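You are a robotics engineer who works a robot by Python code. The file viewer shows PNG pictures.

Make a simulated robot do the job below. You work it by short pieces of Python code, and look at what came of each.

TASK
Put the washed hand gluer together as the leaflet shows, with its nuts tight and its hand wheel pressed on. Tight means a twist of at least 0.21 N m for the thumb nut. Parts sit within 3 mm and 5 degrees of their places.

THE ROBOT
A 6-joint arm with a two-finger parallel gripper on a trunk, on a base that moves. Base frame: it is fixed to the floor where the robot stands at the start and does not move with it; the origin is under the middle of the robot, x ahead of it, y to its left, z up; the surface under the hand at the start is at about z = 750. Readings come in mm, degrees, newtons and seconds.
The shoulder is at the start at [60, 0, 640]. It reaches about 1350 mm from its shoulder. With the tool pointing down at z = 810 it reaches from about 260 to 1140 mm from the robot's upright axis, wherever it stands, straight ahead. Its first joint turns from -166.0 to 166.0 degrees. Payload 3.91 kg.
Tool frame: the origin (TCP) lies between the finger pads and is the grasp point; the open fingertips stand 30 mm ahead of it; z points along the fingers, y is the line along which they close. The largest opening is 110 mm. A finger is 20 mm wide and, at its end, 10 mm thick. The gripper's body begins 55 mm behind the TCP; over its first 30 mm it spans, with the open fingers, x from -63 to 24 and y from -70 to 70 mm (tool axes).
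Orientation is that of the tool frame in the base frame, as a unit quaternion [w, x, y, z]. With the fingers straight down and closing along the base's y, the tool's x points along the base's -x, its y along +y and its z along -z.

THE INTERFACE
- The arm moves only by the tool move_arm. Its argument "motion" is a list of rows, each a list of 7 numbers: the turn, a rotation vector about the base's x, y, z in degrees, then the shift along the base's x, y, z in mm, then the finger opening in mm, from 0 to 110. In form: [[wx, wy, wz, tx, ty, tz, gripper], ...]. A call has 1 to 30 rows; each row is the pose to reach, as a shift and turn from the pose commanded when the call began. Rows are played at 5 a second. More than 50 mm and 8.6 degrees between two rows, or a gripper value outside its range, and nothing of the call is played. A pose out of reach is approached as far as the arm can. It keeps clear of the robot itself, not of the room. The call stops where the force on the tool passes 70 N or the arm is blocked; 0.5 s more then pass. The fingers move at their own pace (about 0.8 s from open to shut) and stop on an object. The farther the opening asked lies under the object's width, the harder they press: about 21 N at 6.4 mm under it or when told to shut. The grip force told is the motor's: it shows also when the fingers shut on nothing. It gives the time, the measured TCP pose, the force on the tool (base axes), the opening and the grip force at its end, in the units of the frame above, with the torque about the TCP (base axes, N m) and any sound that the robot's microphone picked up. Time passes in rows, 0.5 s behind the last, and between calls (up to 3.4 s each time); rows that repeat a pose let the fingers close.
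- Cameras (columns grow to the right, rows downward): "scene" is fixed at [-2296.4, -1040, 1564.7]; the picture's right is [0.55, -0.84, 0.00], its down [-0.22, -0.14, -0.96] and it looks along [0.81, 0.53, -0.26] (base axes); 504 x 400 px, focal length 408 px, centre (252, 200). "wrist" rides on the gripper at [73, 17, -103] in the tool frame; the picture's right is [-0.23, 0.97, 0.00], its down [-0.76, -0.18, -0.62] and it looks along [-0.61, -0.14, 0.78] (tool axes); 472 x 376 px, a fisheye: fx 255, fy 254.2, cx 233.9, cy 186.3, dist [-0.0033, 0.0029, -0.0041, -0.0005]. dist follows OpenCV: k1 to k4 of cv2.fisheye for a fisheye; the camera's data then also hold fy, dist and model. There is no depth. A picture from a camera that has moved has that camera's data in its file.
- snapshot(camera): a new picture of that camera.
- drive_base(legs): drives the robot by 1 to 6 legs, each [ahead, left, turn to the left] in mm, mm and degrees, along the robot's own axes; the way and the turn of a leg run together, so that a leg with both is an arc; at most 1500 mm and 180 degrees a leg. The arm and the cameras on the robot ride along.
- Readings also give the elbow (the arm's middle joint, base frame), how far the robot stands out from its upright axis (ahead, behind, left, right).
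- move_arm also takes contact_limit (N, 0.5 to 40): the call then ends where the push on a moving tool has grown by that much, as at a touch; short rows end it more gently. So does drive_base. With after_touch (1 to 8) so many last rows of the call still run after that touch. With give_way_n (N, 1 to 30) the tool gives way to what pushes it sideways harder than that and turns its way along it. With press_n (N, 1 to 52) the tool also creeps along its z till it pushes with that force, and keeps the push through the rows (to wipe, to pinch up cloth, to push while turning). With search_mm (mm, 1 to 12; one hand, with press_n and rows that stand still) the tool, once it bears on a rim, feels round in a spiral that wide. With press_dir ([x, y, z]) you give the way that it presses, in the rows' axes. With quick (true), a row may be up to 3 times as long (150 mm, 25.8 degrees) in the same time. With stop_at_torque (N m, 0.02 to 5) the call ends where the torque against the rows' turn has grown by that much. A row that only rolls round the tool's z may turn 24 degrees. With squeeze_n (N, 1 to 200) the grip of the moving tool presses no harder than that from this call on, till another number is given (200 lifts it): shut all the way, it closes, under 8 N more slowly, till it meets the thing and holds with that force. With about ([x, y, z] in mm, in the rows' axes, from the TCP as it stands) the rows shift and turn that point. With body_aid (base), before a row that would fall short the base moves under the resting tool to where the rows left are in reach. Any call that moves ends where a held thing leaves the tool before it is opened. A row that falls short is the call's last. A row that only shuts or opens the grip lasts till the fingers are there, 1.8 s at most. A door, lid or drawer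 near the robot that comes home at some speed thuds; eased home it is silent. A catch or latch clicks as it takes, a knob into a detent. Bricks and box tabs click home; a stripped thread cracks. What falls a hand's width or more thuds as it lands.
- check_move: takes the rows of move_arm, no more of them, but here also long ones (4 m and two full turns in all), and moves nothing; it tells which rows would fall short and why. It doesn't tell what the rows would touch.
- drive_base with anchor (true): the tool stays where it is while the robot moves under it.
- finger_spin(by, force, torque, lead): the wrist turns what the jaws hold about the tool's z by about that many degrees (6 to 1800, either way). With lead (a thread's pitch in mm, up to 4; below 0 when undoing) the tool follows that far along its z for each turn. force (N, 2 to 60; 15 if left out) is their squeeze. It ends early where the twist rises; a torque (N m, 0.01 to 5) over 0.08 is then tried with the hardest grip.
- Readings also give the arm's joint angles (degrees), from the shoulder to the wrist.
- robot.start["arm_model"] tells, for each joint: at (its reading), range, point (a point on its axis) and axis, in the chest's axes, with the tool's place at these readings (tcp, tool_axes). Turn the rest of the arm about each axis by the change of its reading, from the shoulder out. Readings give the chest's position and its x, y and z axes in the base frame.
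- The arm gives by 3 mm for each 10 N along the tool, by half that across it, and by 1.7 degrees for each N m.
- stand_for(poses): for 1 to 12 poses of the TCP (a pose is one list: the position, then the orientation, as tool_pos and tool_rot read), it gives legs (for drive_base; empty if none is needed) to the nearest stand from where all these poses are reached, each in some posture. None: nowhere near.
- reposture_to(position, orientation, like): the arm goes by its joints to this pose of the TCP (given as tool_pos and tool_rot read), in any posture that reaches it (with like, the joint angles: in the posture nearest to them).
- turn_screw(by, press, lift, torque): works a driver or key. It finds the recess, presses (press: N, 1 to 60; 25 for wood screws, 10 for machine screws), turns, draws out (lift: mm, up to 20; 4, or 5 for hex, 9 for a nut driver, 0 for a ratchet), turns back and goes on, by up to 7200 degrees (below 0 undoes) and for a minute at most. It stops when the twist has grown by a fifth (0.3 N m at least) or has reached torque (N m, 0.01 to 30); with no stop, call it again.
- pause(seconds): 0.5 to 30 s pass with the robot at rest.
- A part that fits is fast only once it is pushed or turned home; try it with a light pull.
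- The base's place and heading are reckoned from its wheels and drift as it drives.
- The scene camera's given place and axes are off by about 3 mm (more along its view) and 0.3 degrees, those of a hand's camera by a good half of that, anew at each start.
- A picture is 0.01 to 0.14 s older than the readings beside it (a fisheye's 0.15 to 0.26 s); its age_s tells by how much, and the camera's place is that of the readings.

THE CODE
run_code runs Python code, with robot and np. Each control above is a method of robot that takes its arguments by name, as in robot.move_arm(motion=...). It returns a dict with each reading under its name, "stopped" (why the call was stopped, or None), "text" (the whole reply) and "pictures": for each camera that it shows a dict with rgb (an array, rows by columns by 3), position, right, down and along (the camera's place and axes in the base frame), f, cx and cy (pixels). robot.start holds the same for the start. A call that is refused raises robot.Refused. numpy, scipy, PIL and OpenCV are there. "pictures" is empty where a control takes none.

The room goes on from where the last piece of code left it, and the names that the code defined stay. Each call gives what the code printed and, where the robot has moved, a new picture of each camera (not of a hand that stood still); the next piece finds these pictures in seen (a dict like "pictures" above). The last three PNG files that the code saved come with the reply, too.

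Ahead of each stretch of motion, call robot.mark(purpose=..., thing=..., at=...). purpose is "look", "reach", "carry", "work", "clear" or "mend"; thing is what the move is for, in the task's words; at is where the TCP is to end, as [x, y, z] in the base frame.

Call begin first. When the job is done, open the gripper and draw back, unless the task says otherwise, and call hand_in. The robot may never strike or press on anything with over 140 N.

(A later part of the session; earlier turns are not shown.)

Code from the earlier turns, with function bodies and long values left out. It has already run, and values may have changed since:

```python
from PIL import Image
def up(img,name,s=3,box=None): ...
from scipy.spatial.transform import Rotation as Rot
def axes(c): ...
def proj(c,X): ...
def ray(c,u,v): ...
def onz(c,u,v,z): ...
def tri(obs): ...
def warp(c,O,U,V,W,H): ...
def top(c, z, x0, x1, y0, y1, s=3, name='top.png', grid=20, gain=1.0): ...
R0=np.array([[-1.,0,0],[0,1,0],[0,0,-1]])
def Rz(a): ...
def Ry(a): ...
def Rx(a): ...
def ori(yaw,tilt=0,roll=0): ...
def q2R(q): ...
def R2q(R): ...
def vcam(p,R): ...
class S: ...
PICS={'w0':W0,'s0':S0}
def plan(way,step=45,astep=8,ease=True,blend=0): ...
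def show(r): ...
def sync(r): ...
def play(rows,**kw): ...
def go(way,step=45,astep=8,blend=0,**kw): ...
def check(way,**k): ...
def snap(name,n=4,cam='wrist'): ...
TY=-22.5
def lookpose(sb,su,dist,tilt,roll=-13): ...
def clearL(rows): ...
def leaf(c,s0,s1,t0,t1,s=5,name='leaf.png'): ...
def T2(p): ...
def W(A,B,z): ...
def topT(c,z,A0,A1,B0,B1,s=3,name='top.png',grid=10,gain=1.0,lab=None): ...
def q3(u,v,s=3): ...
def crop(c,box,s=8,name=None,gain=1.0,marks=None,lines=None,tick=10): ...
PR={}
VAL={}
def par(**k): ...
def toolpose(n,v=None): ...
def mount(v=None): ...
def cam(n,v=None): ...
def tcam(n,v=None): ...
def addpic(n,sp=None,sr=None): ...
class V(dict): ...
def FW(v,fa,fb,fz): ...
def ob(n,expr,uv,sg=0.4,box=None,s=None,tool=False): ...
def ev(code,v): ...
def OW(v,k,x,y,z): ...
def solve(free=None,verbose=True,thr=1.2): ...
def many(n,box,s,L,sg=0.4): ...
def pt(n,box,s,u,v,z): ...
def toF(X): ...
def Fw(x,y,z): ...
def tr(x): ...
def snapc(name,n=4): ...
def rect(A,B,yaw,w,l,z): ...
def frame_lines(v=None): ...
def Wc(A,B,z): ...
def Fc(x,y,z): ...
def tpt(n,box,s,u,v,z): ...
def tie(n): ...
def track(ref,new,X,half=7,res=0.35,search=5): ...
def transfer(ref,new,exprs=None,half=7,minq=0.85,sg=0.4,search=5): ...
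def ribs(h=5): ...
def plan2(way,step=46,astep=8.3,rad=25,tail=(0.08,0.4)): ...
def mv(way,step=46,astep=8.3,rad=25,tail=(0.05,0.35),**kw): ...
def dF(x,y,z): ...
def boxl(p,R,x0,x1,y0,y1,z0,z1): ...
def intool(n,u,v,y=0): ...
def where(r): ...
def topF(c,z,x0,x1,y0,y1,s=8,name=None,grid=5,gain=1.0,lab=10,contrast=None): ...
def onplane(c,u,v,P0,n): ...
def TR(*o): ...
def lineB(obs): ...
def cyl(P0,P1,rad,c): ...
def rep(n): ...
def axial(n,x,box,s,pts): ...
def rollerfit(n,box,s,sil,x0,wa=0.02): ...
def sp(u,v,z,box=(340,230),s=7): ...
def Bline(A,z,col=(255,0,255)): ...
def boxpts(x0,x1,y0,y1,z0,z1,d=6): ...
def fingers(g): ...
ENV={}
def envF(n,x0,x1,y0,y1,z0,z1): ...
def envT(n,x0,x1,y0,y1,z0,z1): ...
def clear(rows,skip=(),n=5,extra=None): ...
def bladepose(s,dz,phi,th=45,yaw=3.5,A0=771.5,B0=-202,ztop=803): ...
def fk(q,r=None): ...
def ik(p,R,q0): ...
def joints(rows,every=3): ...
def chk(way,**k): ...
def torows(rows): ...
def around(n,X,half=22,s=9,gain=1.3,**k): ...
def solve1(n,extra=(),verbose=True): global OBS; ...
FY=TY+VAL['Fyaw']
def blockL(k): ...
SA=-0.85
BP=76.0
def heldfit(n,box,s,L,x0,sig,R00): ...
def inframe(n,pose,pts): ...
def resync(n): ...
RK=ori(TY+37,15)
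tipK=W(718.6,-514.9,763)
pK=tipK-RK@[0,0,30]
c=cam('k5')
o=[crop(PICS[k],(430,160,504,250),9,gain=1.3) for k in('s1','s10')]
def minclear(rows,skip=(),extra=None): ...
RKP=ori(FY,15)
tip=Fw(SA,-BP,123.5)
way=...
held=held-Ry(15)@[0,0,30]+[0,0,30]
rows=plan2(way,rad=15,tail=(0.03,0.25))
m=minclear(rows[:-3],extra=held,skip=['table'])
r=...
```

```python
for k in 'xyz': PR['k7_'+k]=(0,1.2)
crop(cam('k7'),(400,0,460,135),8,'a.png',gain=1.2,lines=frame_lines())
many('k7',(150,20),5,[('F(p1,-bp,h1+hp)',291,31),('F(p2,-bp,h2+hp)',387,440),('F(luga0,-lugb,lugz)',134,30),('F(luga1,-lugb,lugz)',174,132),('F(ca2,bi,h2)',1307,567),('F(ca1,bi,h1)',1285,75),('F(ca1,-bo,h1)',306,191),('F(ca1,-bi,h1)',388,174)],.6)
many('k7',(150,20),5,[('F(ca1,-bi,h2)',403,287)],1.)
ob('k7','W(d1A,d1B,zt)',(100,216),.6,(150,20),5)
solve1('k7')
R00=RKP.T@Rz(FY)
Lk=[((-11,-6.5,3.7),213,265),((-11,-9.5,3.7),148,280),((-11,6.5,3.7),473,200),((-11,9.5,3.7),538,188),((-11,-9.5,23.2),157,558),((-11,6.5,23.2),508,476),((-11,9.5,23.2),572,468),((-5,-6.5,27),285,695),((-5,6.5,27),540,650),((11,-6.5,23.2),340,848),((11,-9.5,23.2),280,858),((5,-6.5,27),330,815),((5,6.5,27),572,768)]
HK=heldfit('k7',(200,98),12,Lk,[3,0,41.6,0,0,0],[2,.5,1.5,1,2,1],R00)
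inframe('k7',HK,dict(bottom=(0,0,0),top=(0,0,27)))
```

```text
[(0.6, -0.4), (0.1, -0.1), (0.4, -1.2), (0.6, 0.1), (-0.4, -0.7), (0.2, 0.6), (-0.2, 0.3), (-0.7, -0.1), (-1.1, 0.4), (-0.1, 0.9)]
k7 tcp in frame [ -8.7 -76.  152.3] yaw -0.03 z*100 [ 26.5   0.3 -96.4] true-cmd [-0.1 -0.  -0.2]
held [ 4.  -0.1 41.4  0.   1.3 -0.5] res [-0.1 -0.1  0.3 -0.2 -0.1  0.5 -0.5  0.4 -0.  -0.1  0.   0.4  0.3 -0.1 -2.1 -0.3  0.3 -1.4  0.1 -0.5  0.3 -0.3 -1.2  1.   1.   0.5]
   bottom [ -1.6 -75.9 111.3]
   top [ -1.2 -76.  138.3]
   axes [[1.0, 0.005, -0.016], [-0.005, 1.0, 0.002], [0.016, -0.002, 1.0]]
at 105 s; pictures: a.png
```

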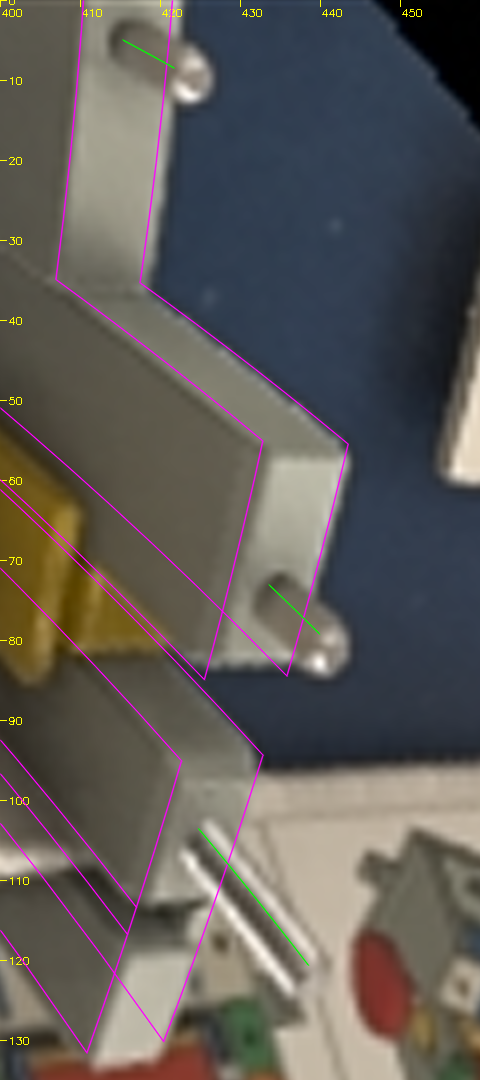

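```python
p0=S.p.copy()
r=go([(p0+dF(.6,0,-4),None,None),(p0+dF(.6,0,-60),None,None)],step=5,contact_limit=4); where(r)
snapc('k8');crop(cam('k8'),(130,20,350,210),6,'a.png',gain=1.2);
```

```text
t 107.0 pos [ 378.3 -424.8  896. ] yaw -22.5 z [0.249, -0.096, -0.964] F [0.2, 1.5, -1.0] T [0.07, -0.06, -0.03] gap 17.9 gf 20.9 stopped stopped in row 6: the force on the tool changed by as much as was asked; the commanded pose now lies on the row's line, as far along as the tool got
   | joints allow a turn about the tool's z of: [210.0, -130.0]
   | stopped in row 6: the force on the tool changed by as much as was asked; the commanded pose now lies on the row's line, as far along as the tool got
F(table) [-0.4  1.5 -1. ] T [ 87.6 -28.6 -30. ] contact A,B if vertical None tcp [ -9.1 -75.8 135.2]
k8 cmd [ 512.1 -247.7  896. ] read [ 512.2 -247.2  897.2] drot [0.03, 0.08, 0.01]
at 107 s; pictures: scene, wrist, a.png
```

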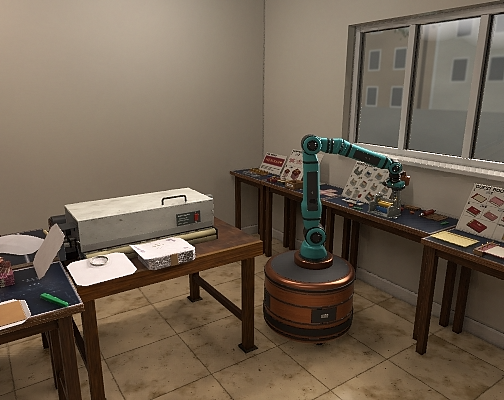

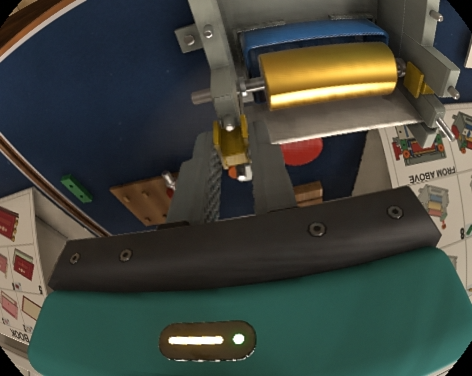

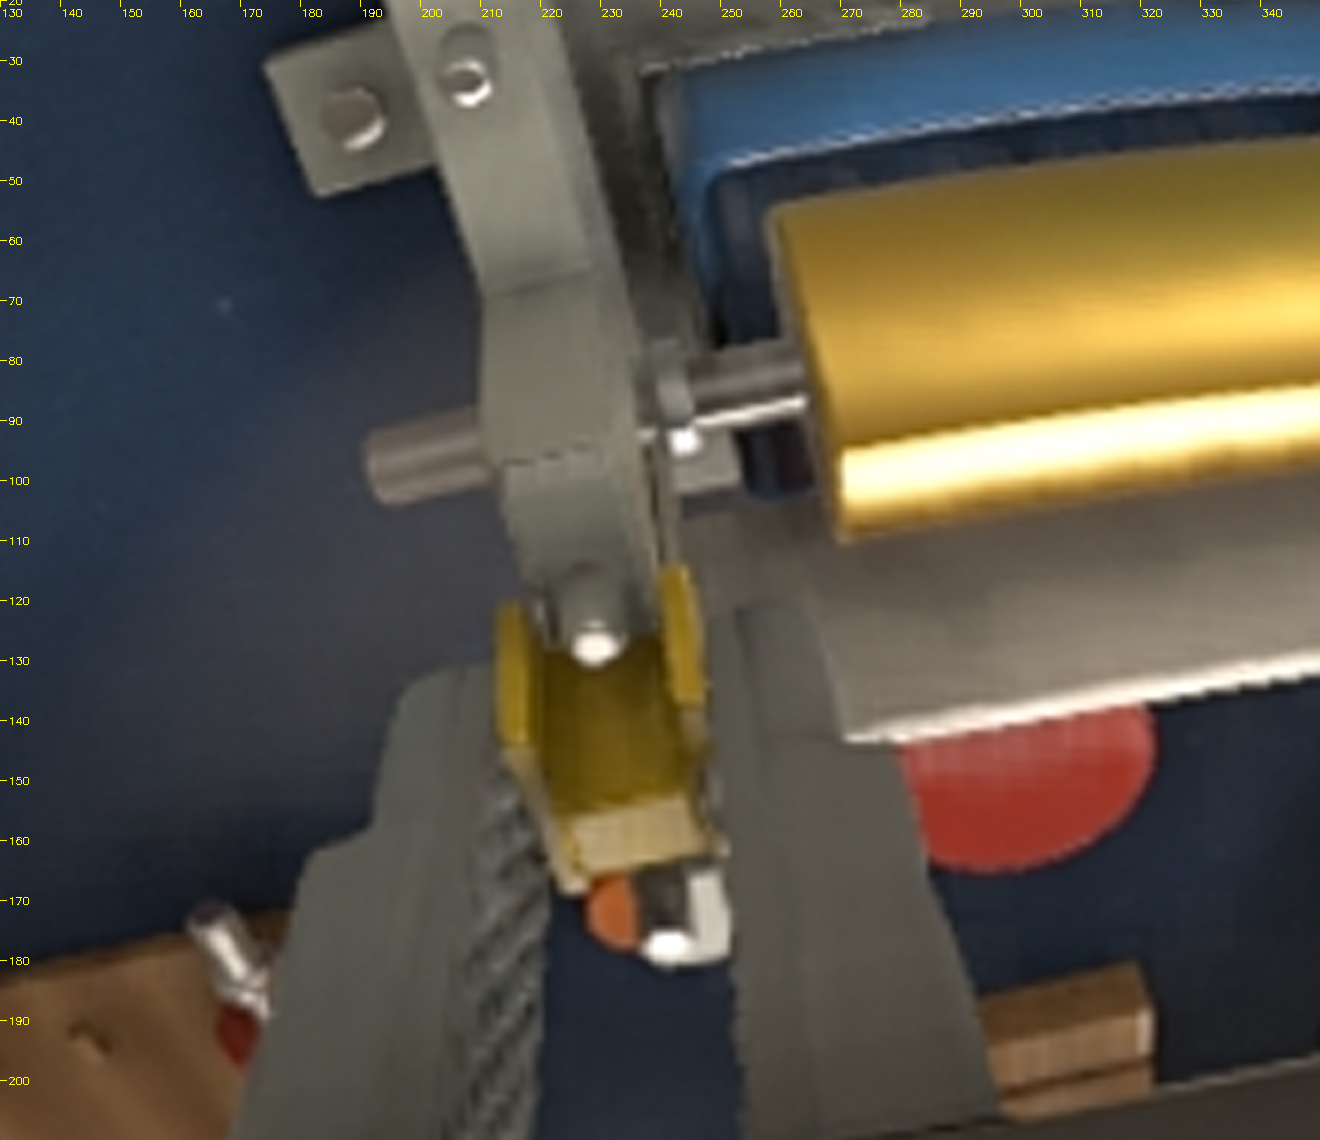

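```python
p0=S.p.copy()
r=go([(p0+dF(-.1,.7,0),None,None),(p0+dF(-.1,.7,-43),None,None)],step=5,contact_limit=4); where(r)
snapc('k9')
```

```text
t 109.8 pos [ 378.3 -425.2  856.3] yaw -22.6 z [0.245, -0.099, -0.964] F [-0.8, -0.3, 1.8] T [0.04, 0.02, 0.0] gap 17.9 gf 20.8 stopped stopped in row 10: the force on the tool changed by as much as was asked; the commanded pose now lies on the row's line, as far along as the tool got
   | joints allow a turn about the tool's z of: [210.0, -130.0]
   | stopped in row 10: the force on the tool changed by as much as was asked; the commanded pose now lies on the row's line, as far along as the tool got
F(table) [-0.6 -0.6  1.8] T [29.3 33.8  0. ] contact A,B if vertical [-18.8  16.3] tcp [ -8.9 -76.1  95.5]
k9 cmd [ 512.2 -248.1  856.3] read [ 514.1 -248.   857.9] drot [-0.02, -0.13, -0.02]
at 110 s; pictures: scene, wrist
```

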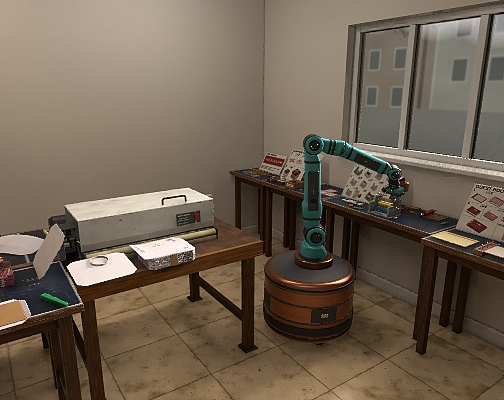

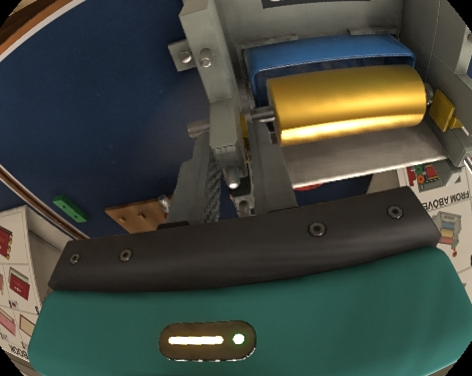

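```python
resync('k9')
RR=ori(TY,12); axR=W(722,-356,772.7); pR=axR-RR@[0,0,24.6]
print(T2(pR)); clear([(pR,RR,44)],skip=['red'])
robot.mark(purpose='clear',thing='right bearing block',at=(S.p+W(0,0,68)).tolist())
go([(None,None,25)])
way=[(S.p+W(0,0,80),None,25),(W(600,-320,915),RR,44),(W(685,-356,860),RR,44),(pR-RR@[0,0,38],RR,44)]
rows=plan2(way,rad=20,tail=(0.03,0.25))
if minclear(rows[1:],skip=[('fingers','yroll')])>5:
    robot.mark(purpose='reach',thing='red roller',at=pR.tolist())
    play(rows); snapc('r1'); c=cam('r1')
    crop(c,(100,0,400,235),4.5,'a.png',gain=1.3,lines=cyl(W(672,-356,772.7),W(772,-356,772.7),14,c)+cyl(W(636.5,-356,772.7),W(654.5,-356,772.7),5,c))
```

```text
[ 716.9 -356.   796.8]
clearances [('fingers', 'cradle', 6.3, 0), ('fingers', 'table', 14.8, 0), ('copper', 'wall', 17.0, 0), ('wrist', 'sill', 56.2, 0), ('body', 'wall', 79.9, 0)] of 1
t 110.5 pos [ 378.7 -425.1  855.8] yaw -22.7 z [0.243, -0.099, -0.965] F [0.7, 0.2, 0.1] T [0.0, -0.01, 0.01] gap 24.8 gf 0.0 stopped None
   | mean force: [-0.22, 0.0, 0.57]
   | joints allow a turn about the tool's z of: [210.0, -130.0]
clearances [('fingers', 'red', 17.5, 7), ('fingers', 'studR', 20.2, 0), ('copper', 'wall', 24.9, 7), ('fingers', 'highR', 32.0, 1), ('fingers', 'pinR', 35.9, 0)] of 8
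t 112.7 pos [ 518.7 -599.3  833.2] yaw -22.5 z [0.188, -0.076, -0.979] F [-0.3, 0.7, 0.4] T [-0.02, 0.01, 0.01] gap 44.0 gf 0.0 stopped None
   | joints allow a turn about the tool's z of: [200.0, -130.0]
r1 cmd [ 709.  -356.   833.9] read [ 709.1 -356.8  833.9] drot [0.3, 0.25, -0.03]
at 113 s; pictures: scene, wrist, a.png
```

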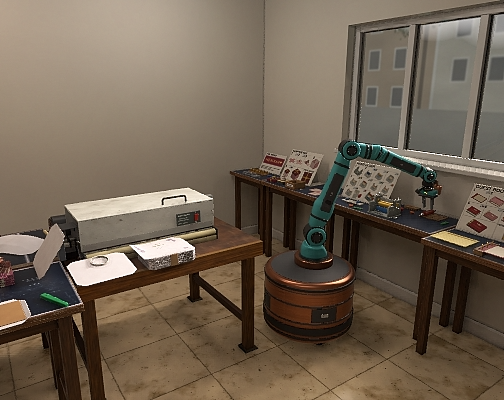

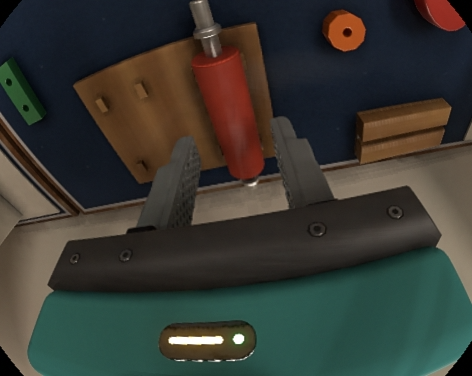

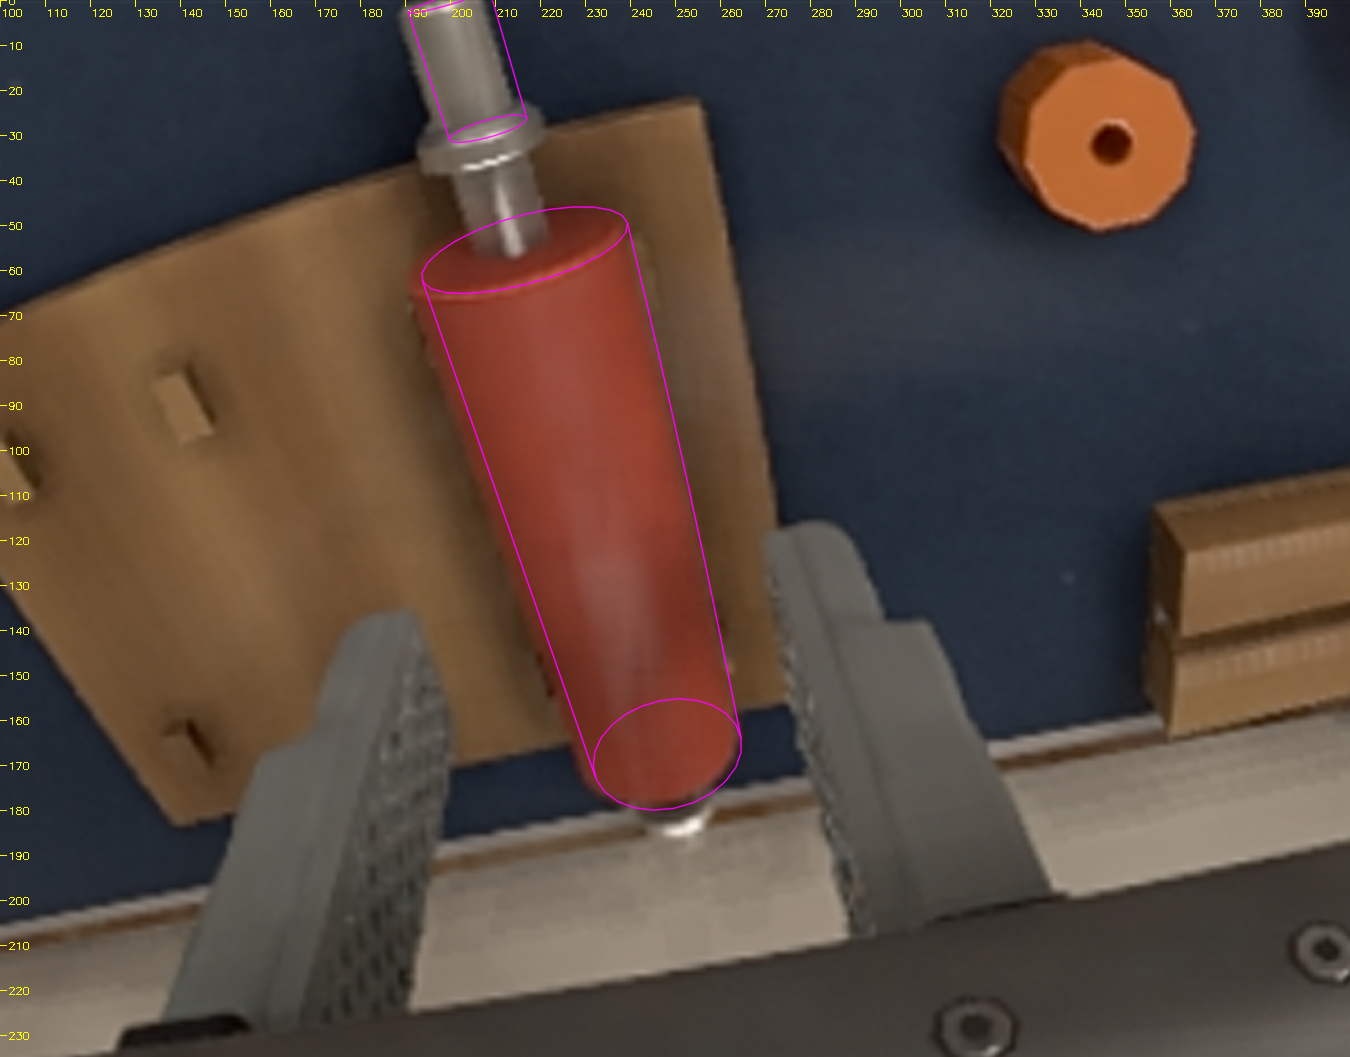

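```python
x,res=rollerfit('r1',(100,0),4.5,[(420,330,15),(475,490,15),(530,640,15),(575,750,15),(638,270,15),(680,450,15),(715,610,15),(735,720,15),(408,40,5),(435,110,5),(492,20,5),(510,85,5),(460,200,5),(540,190,5)],[0,62.6,12,0],wa=1.0); print(x,res)
dz=float(np.clip(x[1]-24.6,36,41)); print(dz)
r=mv([(S.p+S.R@[0,x[0]*.7,dz],None,42)],tail=(0.3,))
assert abs(r['ft_force'][2])<4
r=go([(None,None,15)]); snapc('r2')
RRP=Rz(FY)@Ry(-30)@Rz(-90)@Ry(-12)@R0; gp=np.array([0,0,24.6])
held=np.array([gp+np.array([np.cos(np.radians(12)),0,-np.sin(np.radians(12))])*s+o for s in np.linspace(-86,86,30) for o in np.array([[0,5,0],[0,-5,0],[0,0,5],[0,0,-5.]])*(3 if abs(s)<51 else 1)])
envF('yroll',-17,15,-51,51,28,66)
clear([(Fw(SA,0,86.5)-RRP@gp,RRP,36)],n=7)
robot.mark(purpose='carry',thing='red roller',at=(Fw(SA,0,86.5)-RRP@gp).tolist())
way=[(S.p+W(-14,0,50),None,None),(W(610,-345,920),Rz(TY)@Ry(-12)@Rz(-45)@Ry(-12)@R0,None),(Fw(SA,-15,158)-RRP@gp,RRP,None),(Fw(SA,0,114)-RRP@gp,RRP,None)]
rows=plan2(way,rad=15,tail=(0.03,0.25))
m=minclear(rows[1:],extra=held,skip=['red'])
if m>3:
    play(rows); r=robot.pause(seconds=0.5); S.last=r; show(r); snapc('r3')
    crop(cam('r3'),(60,0,420,235),3.8,'a.png',gain=1.2,lines=frame_lines())
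```

```text
[-0.4 61.6 12.1  0.2] [ 0.3  0.6  0.4 -0.6 -0.1  0.   0.2 -0.1  0.1 -0.4  0.2  0.1  0.   0.1  0.1 -0.3]
36.97957170685511
t 113.8 pos [ 524.1 -601.9  795.8] yaw -22.6 z [0.184, -0.073, -0.98] F [-0.2, 1.0, 0.2] T [-0.03, -0.03, -0.05] gap 42.1 gf 0.1 stopped None
   | joints allow a turn about the tool's z of: [200.0, -130.0]
t 114.4 pos [ 524.2 -601.7  796. ] yaw -22.4 z [0.187, -0.08, -0.979] F [-0.1, -0.3, -0.4] T [0.02, 0.1, 0.03] gap 29.4 gf 21.2 stopped None
   | mean force: [0.14, 0.02, -0.02]
   | joints allow a turn about the tool's z of: [200.0, -130.0]
r2 cmd [ 716.7 -356.3  797.8] read [ 716.3 -355.6  797.3] drot [0.01, 0.32, 0.05]
clearances [('fingers', 'blade', 1.0, 0), ('fingers', 'yroll', 2.3, 0), ('copper', 'pinR', 49.8, 0), ('copper', 'highR', 50.4, 0), ('fingers', 'highL', 53.4, 0), ('copper', 'studR', 53.7, 0), ('body', 'highL', 54.6, 0)] of 1
clearances [('held', 'studL', 7.1, 14), ('held', 'pinR', 7.3, 14), ('held', 'studR', 7.4, 14), ('held', 'pinL', 7.6, 14), ('held', 'highL', 8.7, 14)] of 15
t 118.8 pos [ 404.5 -347.7  894.3] yaw -113.0 z [0.369, -0.377, -0.849] F [-0.4, 0.0, -2.1] T [0.02, 0.07, -0.03] gap 29.4 gf 21.3 stopped None
   | joints allow a turn about the tool's z of: [100.0, -240.0]
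t 119.3 pos [ 404.2 -347.9  893.8] yaw -113.0 z [0.369, -0.377, -0.849] F [-0.3, -0.3, -0.9] T [0.02, 0.02, 0.01] gap 29.4 gf 21.1 stopped None
   | mean force: [0.3, -0.09, -1.83]
r3 cmd [ 508.4 -166.8  895.7] read [ 508.1 -166.1  894.8] drot [0.18, 0.08, -0.08]
at 119 s; pictures: scene, wrist, a.png
```

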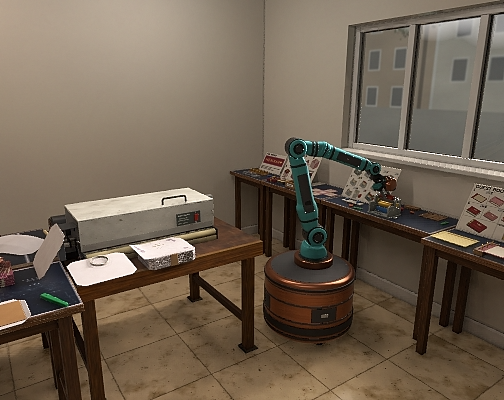

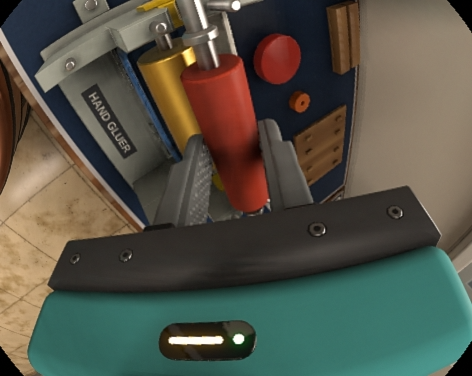

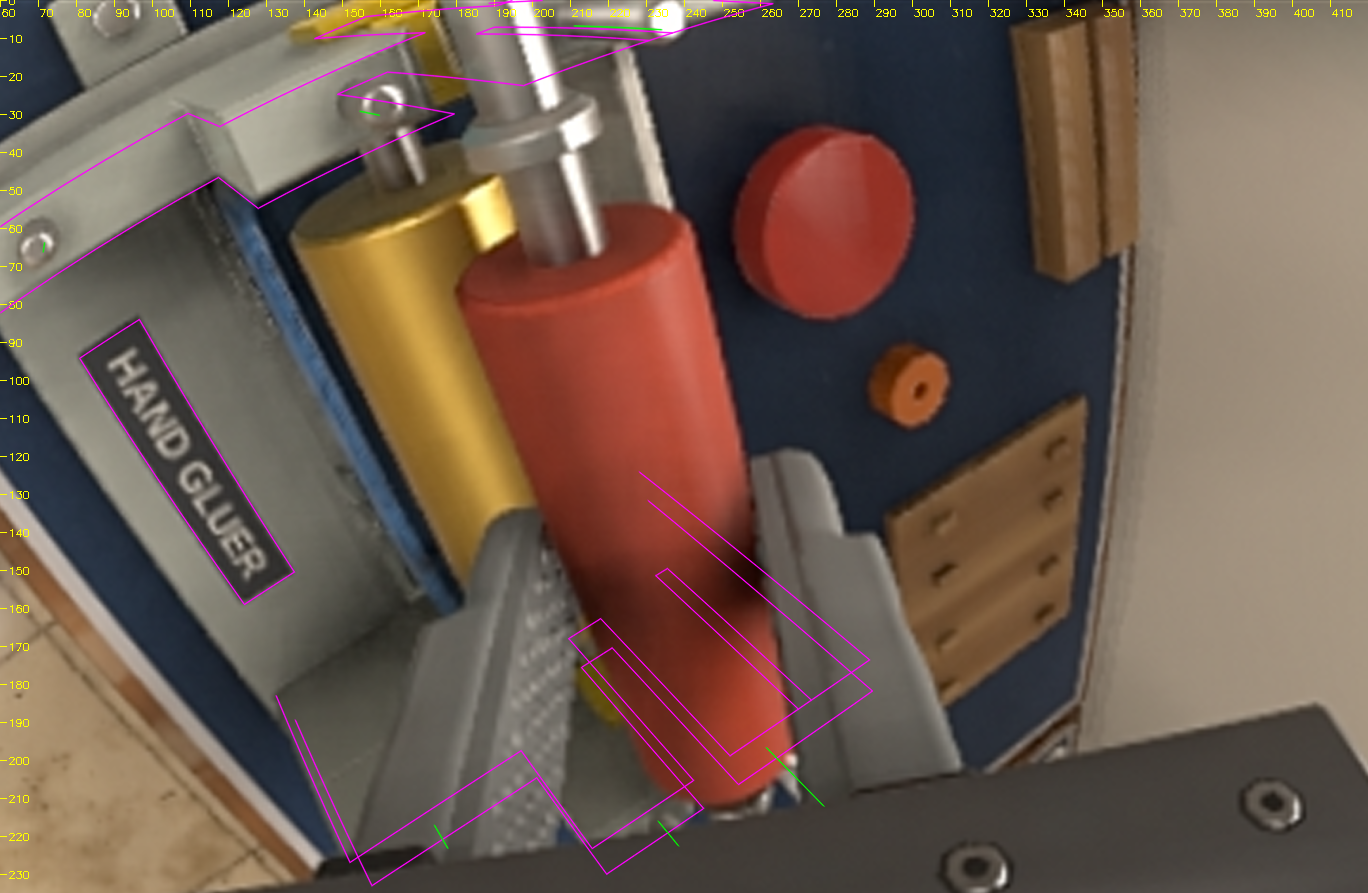

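```python
for k in 'xyz': PR['r3_'+k]=(0,1.2)
bx=((60,0),3.8)
many('r3',*bx,[('F(p1,bp,h1+hp)',37,247),('F(p2,bp,h2+hp)',383,103),('F(la0,lb,0)',78,356),('F(la1,lb,0)',138,318),('F(la1,-lb,0)',293,570),('F(la0,-lb,0)',244,603),('W(n2A,n2B,nz)',920,389),('F(ca1,bi,h1)',218,173)],.5)
many('r3',*bx,[('F(ca1,bi,h2)',256,200),('F(ca0,-bi,0)',273,697)],1.)
solve1('r3')
x,res=rollerfit('r3',*bx,[(470,335,15),(520,460,15),(590,630,15),(645,760,15),(700,260,15),(735,400,15),(765,560,15),(785,700,15),(455,20,5),(478,100,5),(540,10,5),(560,85,5),(517,190,5),(525,235,5),(592,175,5),(603,230,5)],[0,24.6,12,0],wa=.1);print(x,res)
axial('r3',x,*bx,[('collar out j',525,117,5),('collar out edge',535,139,7.5),('collar in edge',540,162,7.5),('face j',567,262,5),('face edge',585,300,15)])
crop(cam('r3'),(140,0,260,90),11,'a.png',gain=1.2,lines=frame_lines());
```

```text
[(0.7, -0.2), (-0.4, 0.7), (-0.2, -0.1), (-0.2, -0.4), (0.2, 0.2), (-0.1, 0.2), (0.1, 0.3), (-0.2, -0.5), (0.5, 0.1), (0.7, -0.4)]
r3 tcp in frame [-13.6   4.7 132.5] yaw -90.21 z*100 [ 48.7 -20.8 -84.8] true-cmd [-0.7 -0.5 -2.3]
[-0.1 27.3 12.8  0.4] [ 0.1  0.1 -0.1 -0.6 -0.1  0.5  0.2 -0.9 -0.5 -0.1 -0.5 -0.7 -1.  -0.3 -0.1 -0.7  0.1  0.8]
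collar out j 70.0 [ -0.2  69.  110.6]
collar out edge 67.9 [ -0.2  66.9 110.6]
collar in edge 65.1 [ -0.2  64.1 110.5]
face j 51.2 [ -0.2  50.2 110.3]
face edge 50.4 [ -0.2  49.4 110.3]
axis dir [  0.4 100.    1.8] centre [ -0.3  -1.  109.4]
at 119 s; pictures: a.png
```

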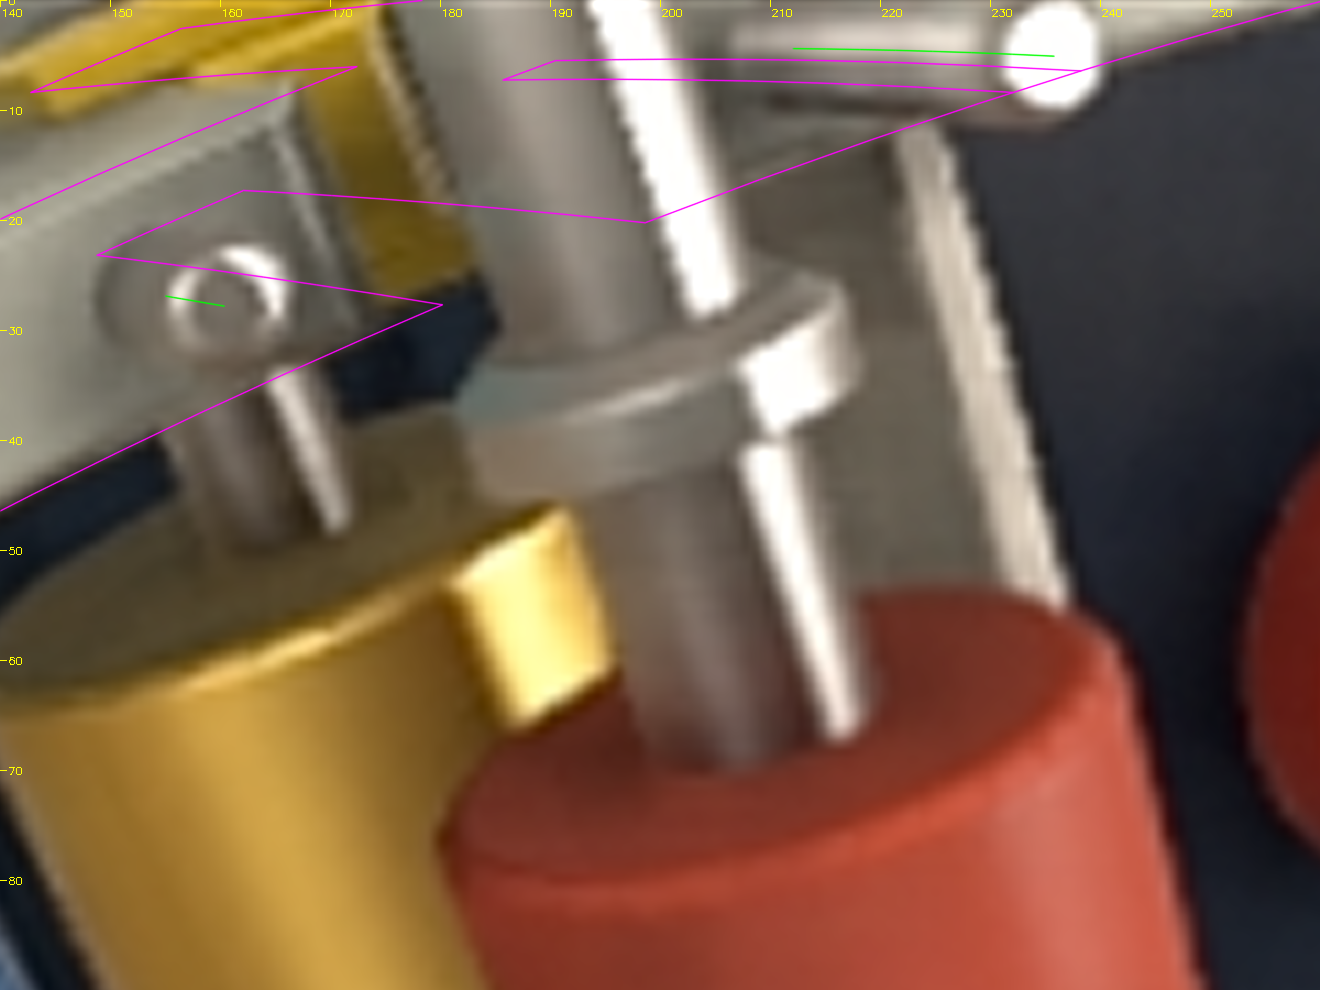

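```python
p0=S.p.copy()
r=go([(p0+dF(-.65,0.1,-3),None,None),(p0+dF(-.65,0.1,-29),None,None)],step=4.5,contact_limit=5); where(r)
snapc('r4');crop(cam('r4'),(60,0,420,235),3.8,'a.png',gain=1.2);
```

```text
t 120.8 pos [ 404.5 -347.3  883.3] yaw -113.0 z [0.369, -0.377, -0.849] F [-0.1, -1.1, -1.8] T [0.03, 0.02, -0.02] gap 29.4 gf 21.3 stopped stopped in row 5: the force on the tool changed by as much as was asked; the commanded pose now lies on the row's line, as far along as the tool got
   | joints allow a turn about the tool's z of: [100.0, -240.0]
   | stopped in row 5: the force on the tool changed by as much as was asked; the commanded pose now lies on the row's line, as far along as the tool got
F(table) [ 0.3 -1.1 -1.8] T [ 20.1  30.  -20. ] contact A,B if vertical [ 16.6 -11.1] tcp [-14.7   5.8 122.5]
r4 cmd [ 506.6 -166.1  883.3] read [ 507.7 -166.8  884.1] drot [-0.03, 0.02, 0.14]
at 121 s; pictures: scene, wrist, a.png
```

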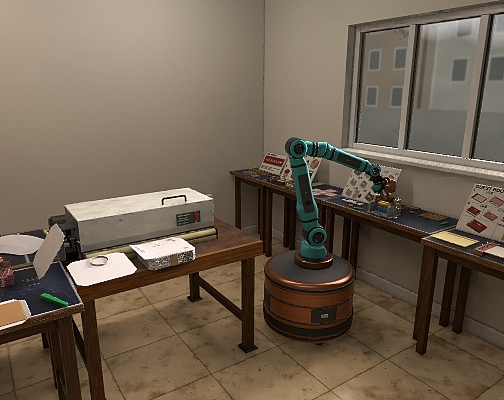

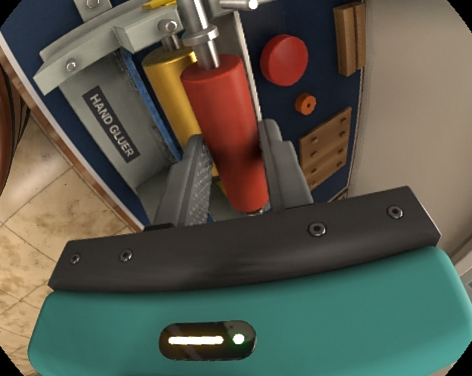

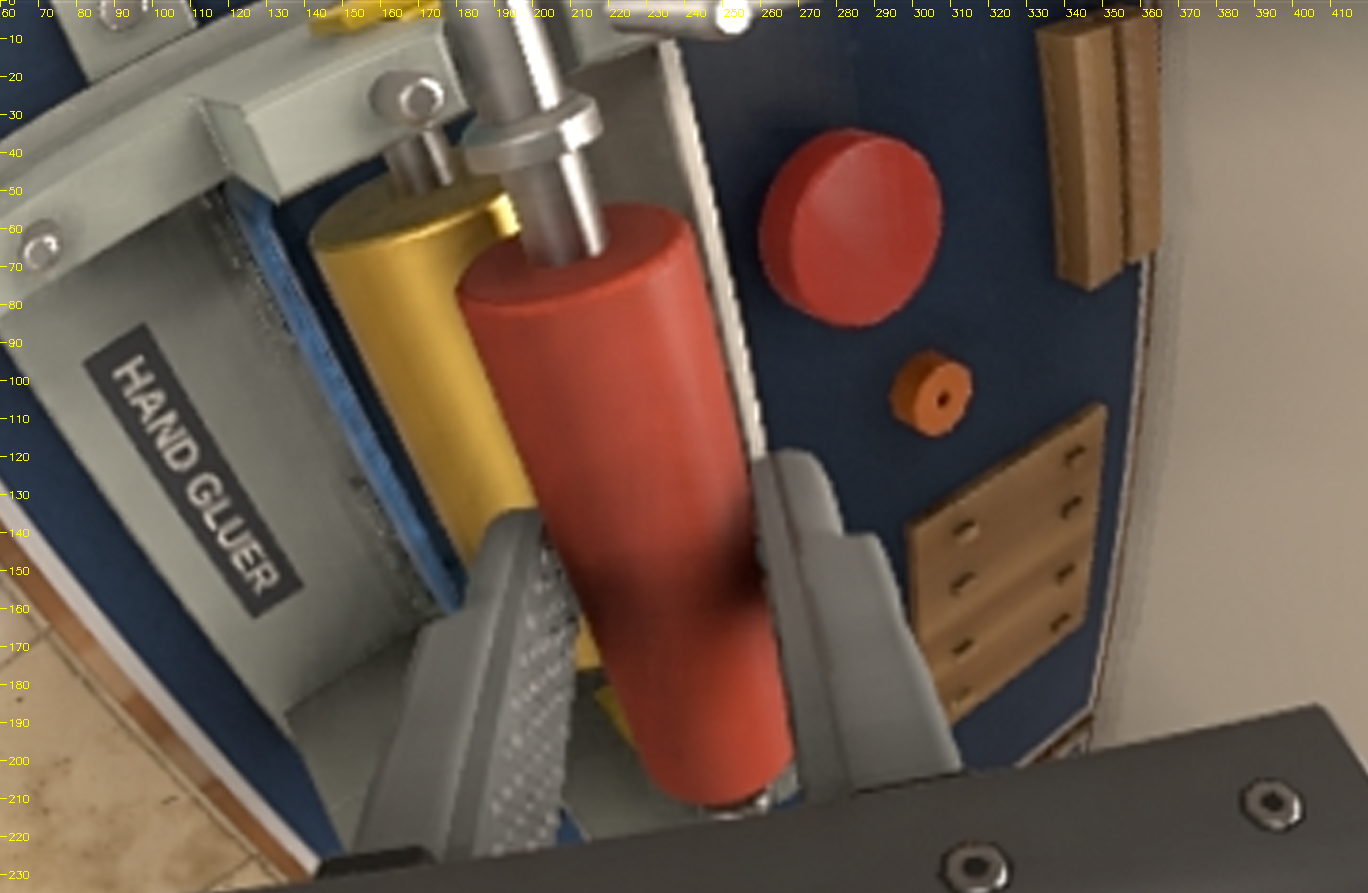

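```python
pp=S.p+dF(0,0,-3.5)
r=play([(pp,S.R,S.g)]*3); where(r)
```

```text
t 121.4 pos [ 404.3 -346.8  880.5] yaw -112.9 z [0.37, -0.377, -0.849] F [2.1, -0.3, -0.9] T [-0.05, 0.03, 0.22] gap 29.4 gf 21.7 stopped None
   | mean force: [1.07, -0.2, -1.34]
   | joints allow a turn about the tool's z of: [100.0, -240.0]
F(table) [ 2.1  0.5 -0.9] T [-57.7   8.6 220. ] contact A,B if vertical None tcp [-15.1   6.2 119.7]
at 121 s; pictures: scene, wrist
```

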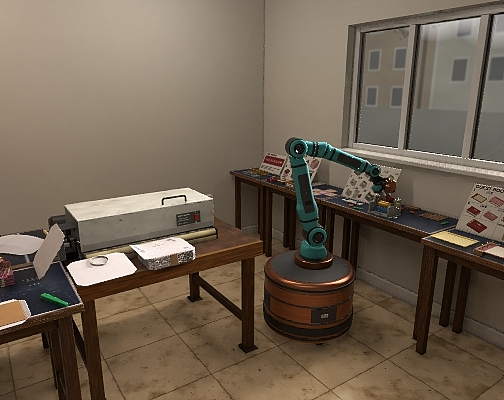

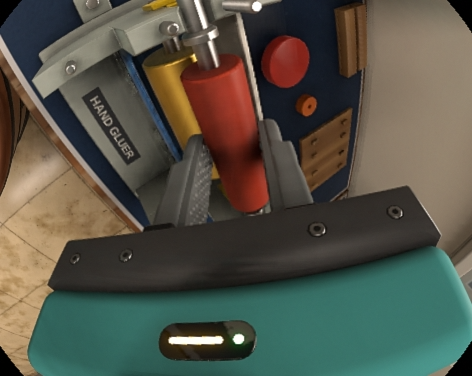

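```python
Rn_=Rz(0.55)@S.R; p0=S.p+S.R@gp-Rn_@gp
r=go([(p0+dF(.3,0,-1),Rn_,None),(p0+dF(.3,0,-15),None,None)],step=3.5,contact_limit=6); where(r)
snapc('r5');crop(cam('r5'),(60,0,420,235),3.8,'a.png',gain=1.2);
```

```text
t 123.1 pos [ 404.8 -347.6  871.1] yaw -112.7 z [0.373, -0.374, -0.849] F [2.4, -0.8, -0.9] T [0.06, -0.07, -0.14] gap 29.4 gf 20.9 stopped stopped in row 5: the force on the tool changed by as much as was asked; the commanded pose now lies on the row's line, as far along as the tool got
   | joints allow a turn about the tool's z of: [100.0, -240.0]
   | stopped in row 5: the force on the tool changed by as much as was asked; the commanded pose now lies on the row's line, as far along as the tool got
F(table) [ 2.5  0.2 -0.9] T [  82.2  -41.7 -140. ] contact A,B if vertical None tcp [-14.3   5.7 110.3]
r5 cmd [ 507.  -166.2  871.1] read [ 507.  -167.5  871.2] drot [-0.06, 0.09, 0.16]
at 123 s; pictures: scene, wrist, a.png
```

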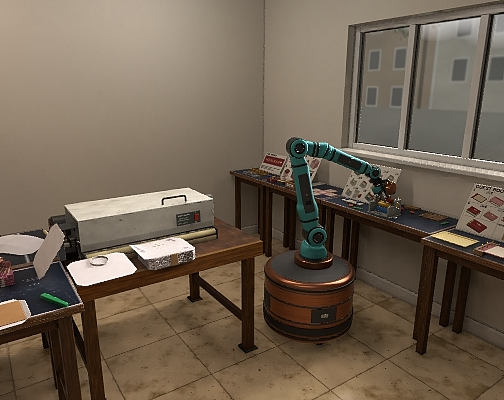

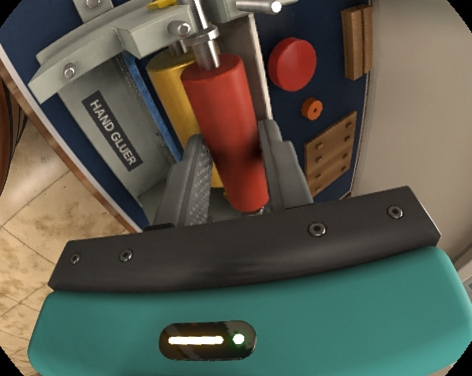

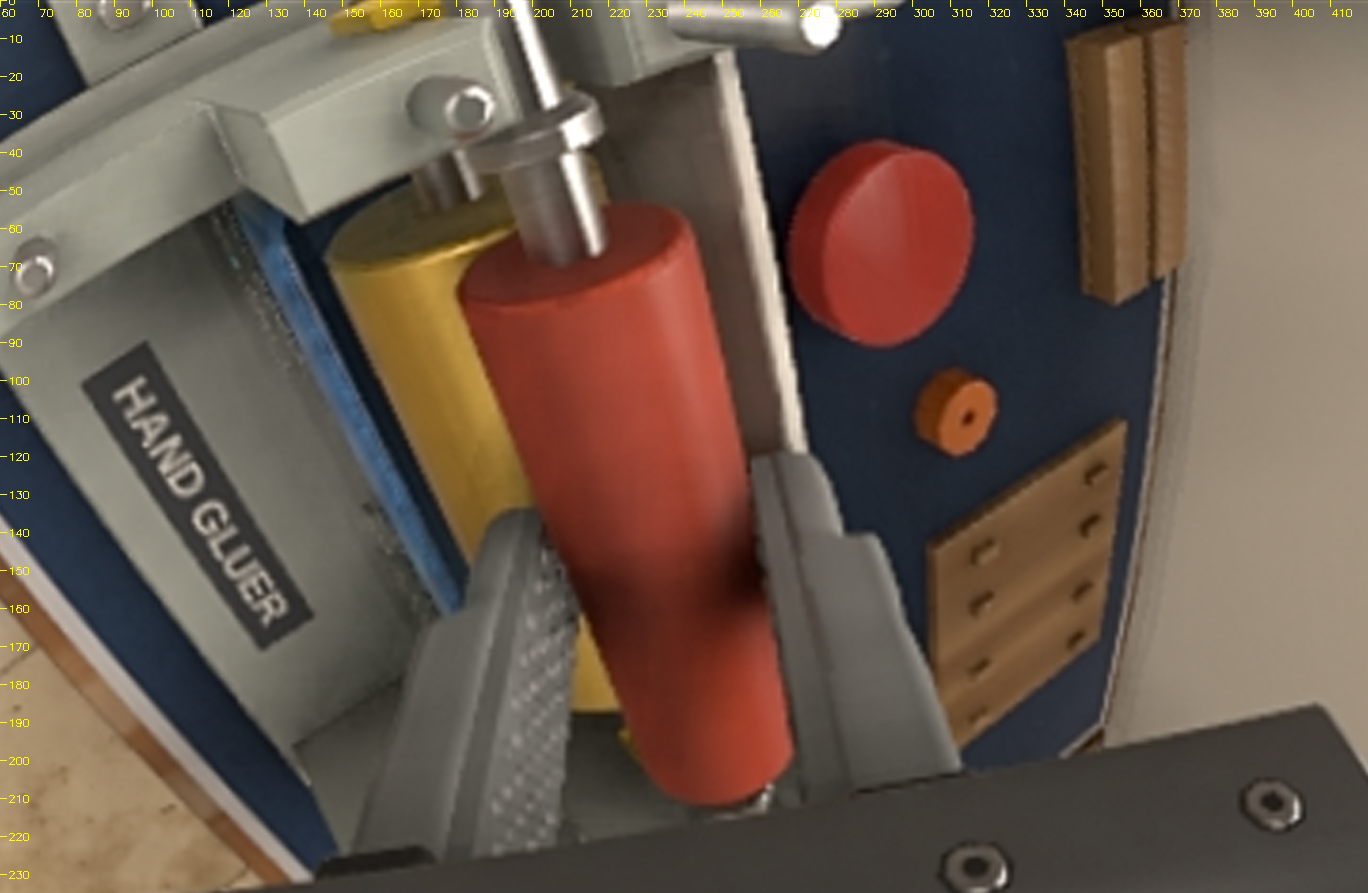

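```python
gz=VAL['gz']
o=[topT(cam('k3'),gz,425,475,-30,50,8,None,grid=5,lab=10),topT(cam('k1'),gz,425,475,-30,50,8,None,grid=5,lab=10)];Image.fromarray(np.hstack(o)).save('a.png')
o=[topT(cam(n),gz,605,685,-545,-500,9,None,grid=5,lab=10,gain=1.4) for n in('y1','y2','k5')];Image.fromarray(np.hstack(o)).save('b.png')
o=[topT(cam('k4'),VAL['nz'],435,480,58,103,10,None,grid=5,lab=10,gain=1.2),topT(cam('k3'),VAL['nz'],435,480,58,103,10,None,grid=5,lab=10,gain=1.2),topT(cam('r1'),VAL['nz'],652,697,-292,-247,10,None,grid=5,lab=10,gain=1.2)];Image.fromarray(np.hstack(o)).save('c.png')
```

```text
at 123 s; pictures: a.png, b.png, c.png
```

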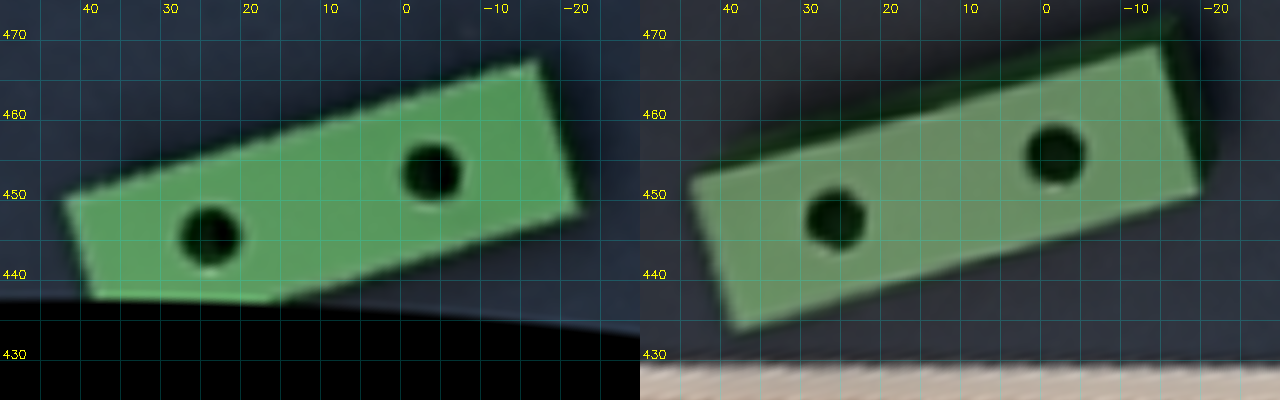

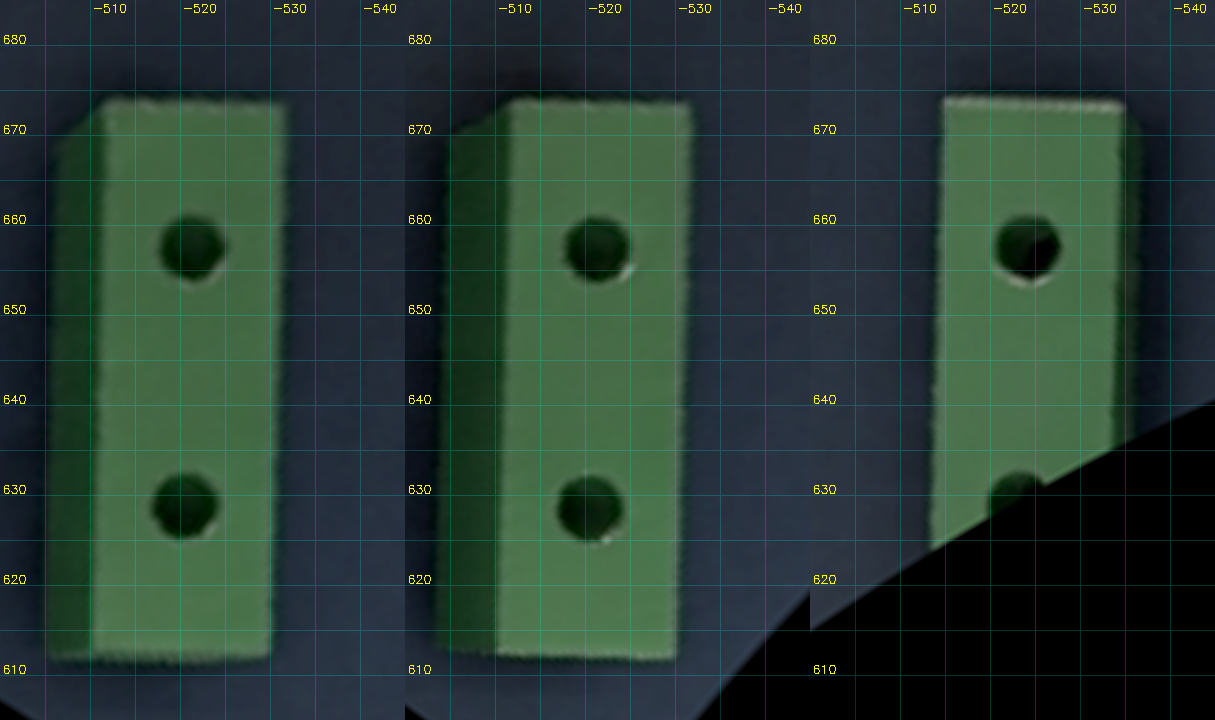

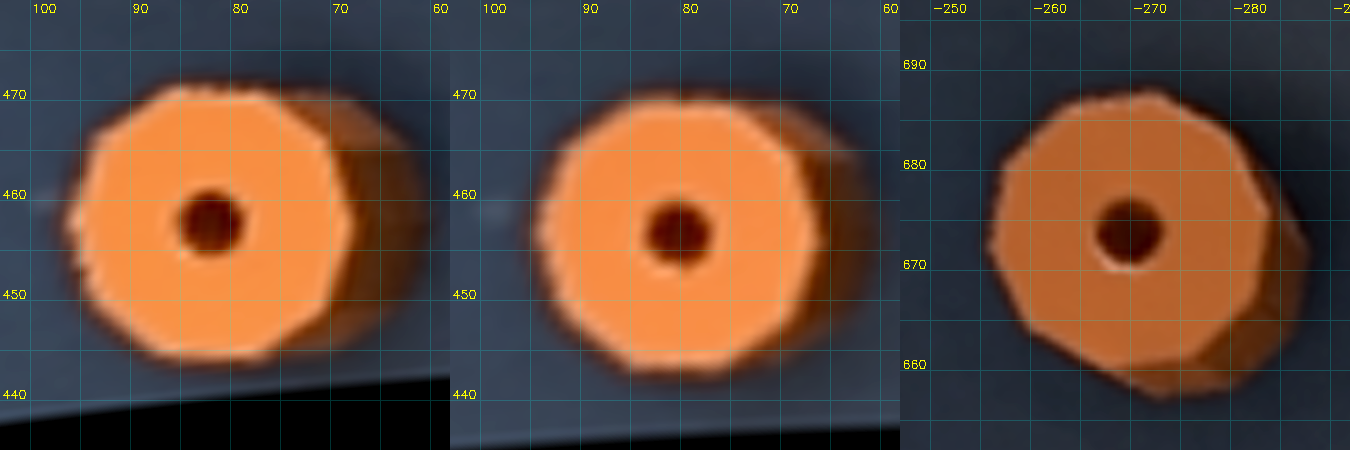

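```python
resync('r5')
envF('rroll',-16,14,-51,51,72,101.5); del ENV['red']; del ENV['green2']
G2=W(643.1,-520.9,753.8); RG=ori(TY-1.95); pG=G2-RG@[0,0,30]; clear([(pG,RG,36)])
robot.mark(purpose='clear',thing='red roller',at=(S.p-S.R@[0,0,55]).tolist())
go([(None,None,36)])
way=[(S.p-S.R@[0,0,45]+W(0,0,25),None,36),(W(530,-330,935),ori(TY-45,6),36),(W(635,-505,860),RG,36),(pG+W(0,0,32),RG,36)]
rows=plan2(way,rad=20,tail=(0.03,0.25))
if minclear(rows[1:])>5:
    robot.mark(purpose='reach',thing='right green bar',at=pG.tolist())
    play(rows); snapc('g1')
    def barL(A,B,yaw,z): return [rect(A,B,yaw,30.5,10,z)]+[[W(A+s*14.5*np.cos(np.radians(yaw))+3.7*np.cos(t),B+s*14.5*np.sin(np.radians(yaw))+3.7*np.sin(t),z) for t in np.linspace(0,6.283,13)] for s in(1,-1)]
    crop(cam('g1'),(150,50,330,200),7,'a.png',gain=1.3,lines=barL(643.1,-520.9,-1.95,gz))
```

```text
clearances [('fingers', 'table', 3.3, 0), ('body', 'leaf2_3', 21.3, 0), ('body', 'leaf2_4', 21.3, 0), ('body', 'leaf2_5', 22.6, 0), ('body', 'leaf2_2', 22.7, 0)] of 1
t 123.8 pos [ 404.8 -347.2  871.1] yaw -112.1 z [0.377, -0.371, -0.849] F [-0.4, -0.4, -0.5] T [-0.03, 0.03, 0.0] gap 36.2 gf 0.1 stopped None
   | mean force: [0.96, -0.5, -0.58]
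   | joints allow a turn about the tool's z of: [100.0, -240.0]
clearances [('body', 'leaf2_4', 21.3, 14), ('body', 'leaf2_5', 22.5, 14), ('body', 'leaf2_3', 24.9, 14), ('fingers', 'studR', 26.3, 4), ('body', 'leaf2_6', 28.8, 14)] of 15
t 127.9 pos [ 395.  -726.9  814.3] yaw -24.0 z [-0.0, 0.008, -1.0] F [0.0, -0.2, 0.0] T [0.01, -0.01, 0.04] gap 36.2 gf 0.0 stopped None
   | joints allow a turn about the tool's z of: [210.0, -130.0]
g1 cmd [ 643.1 -520.9  815.8] read [ 643.1 -520.   814.5] drot [0.45, 0.07, 0.49]
at 128 s; pictures: scene, wrist, a.png
```

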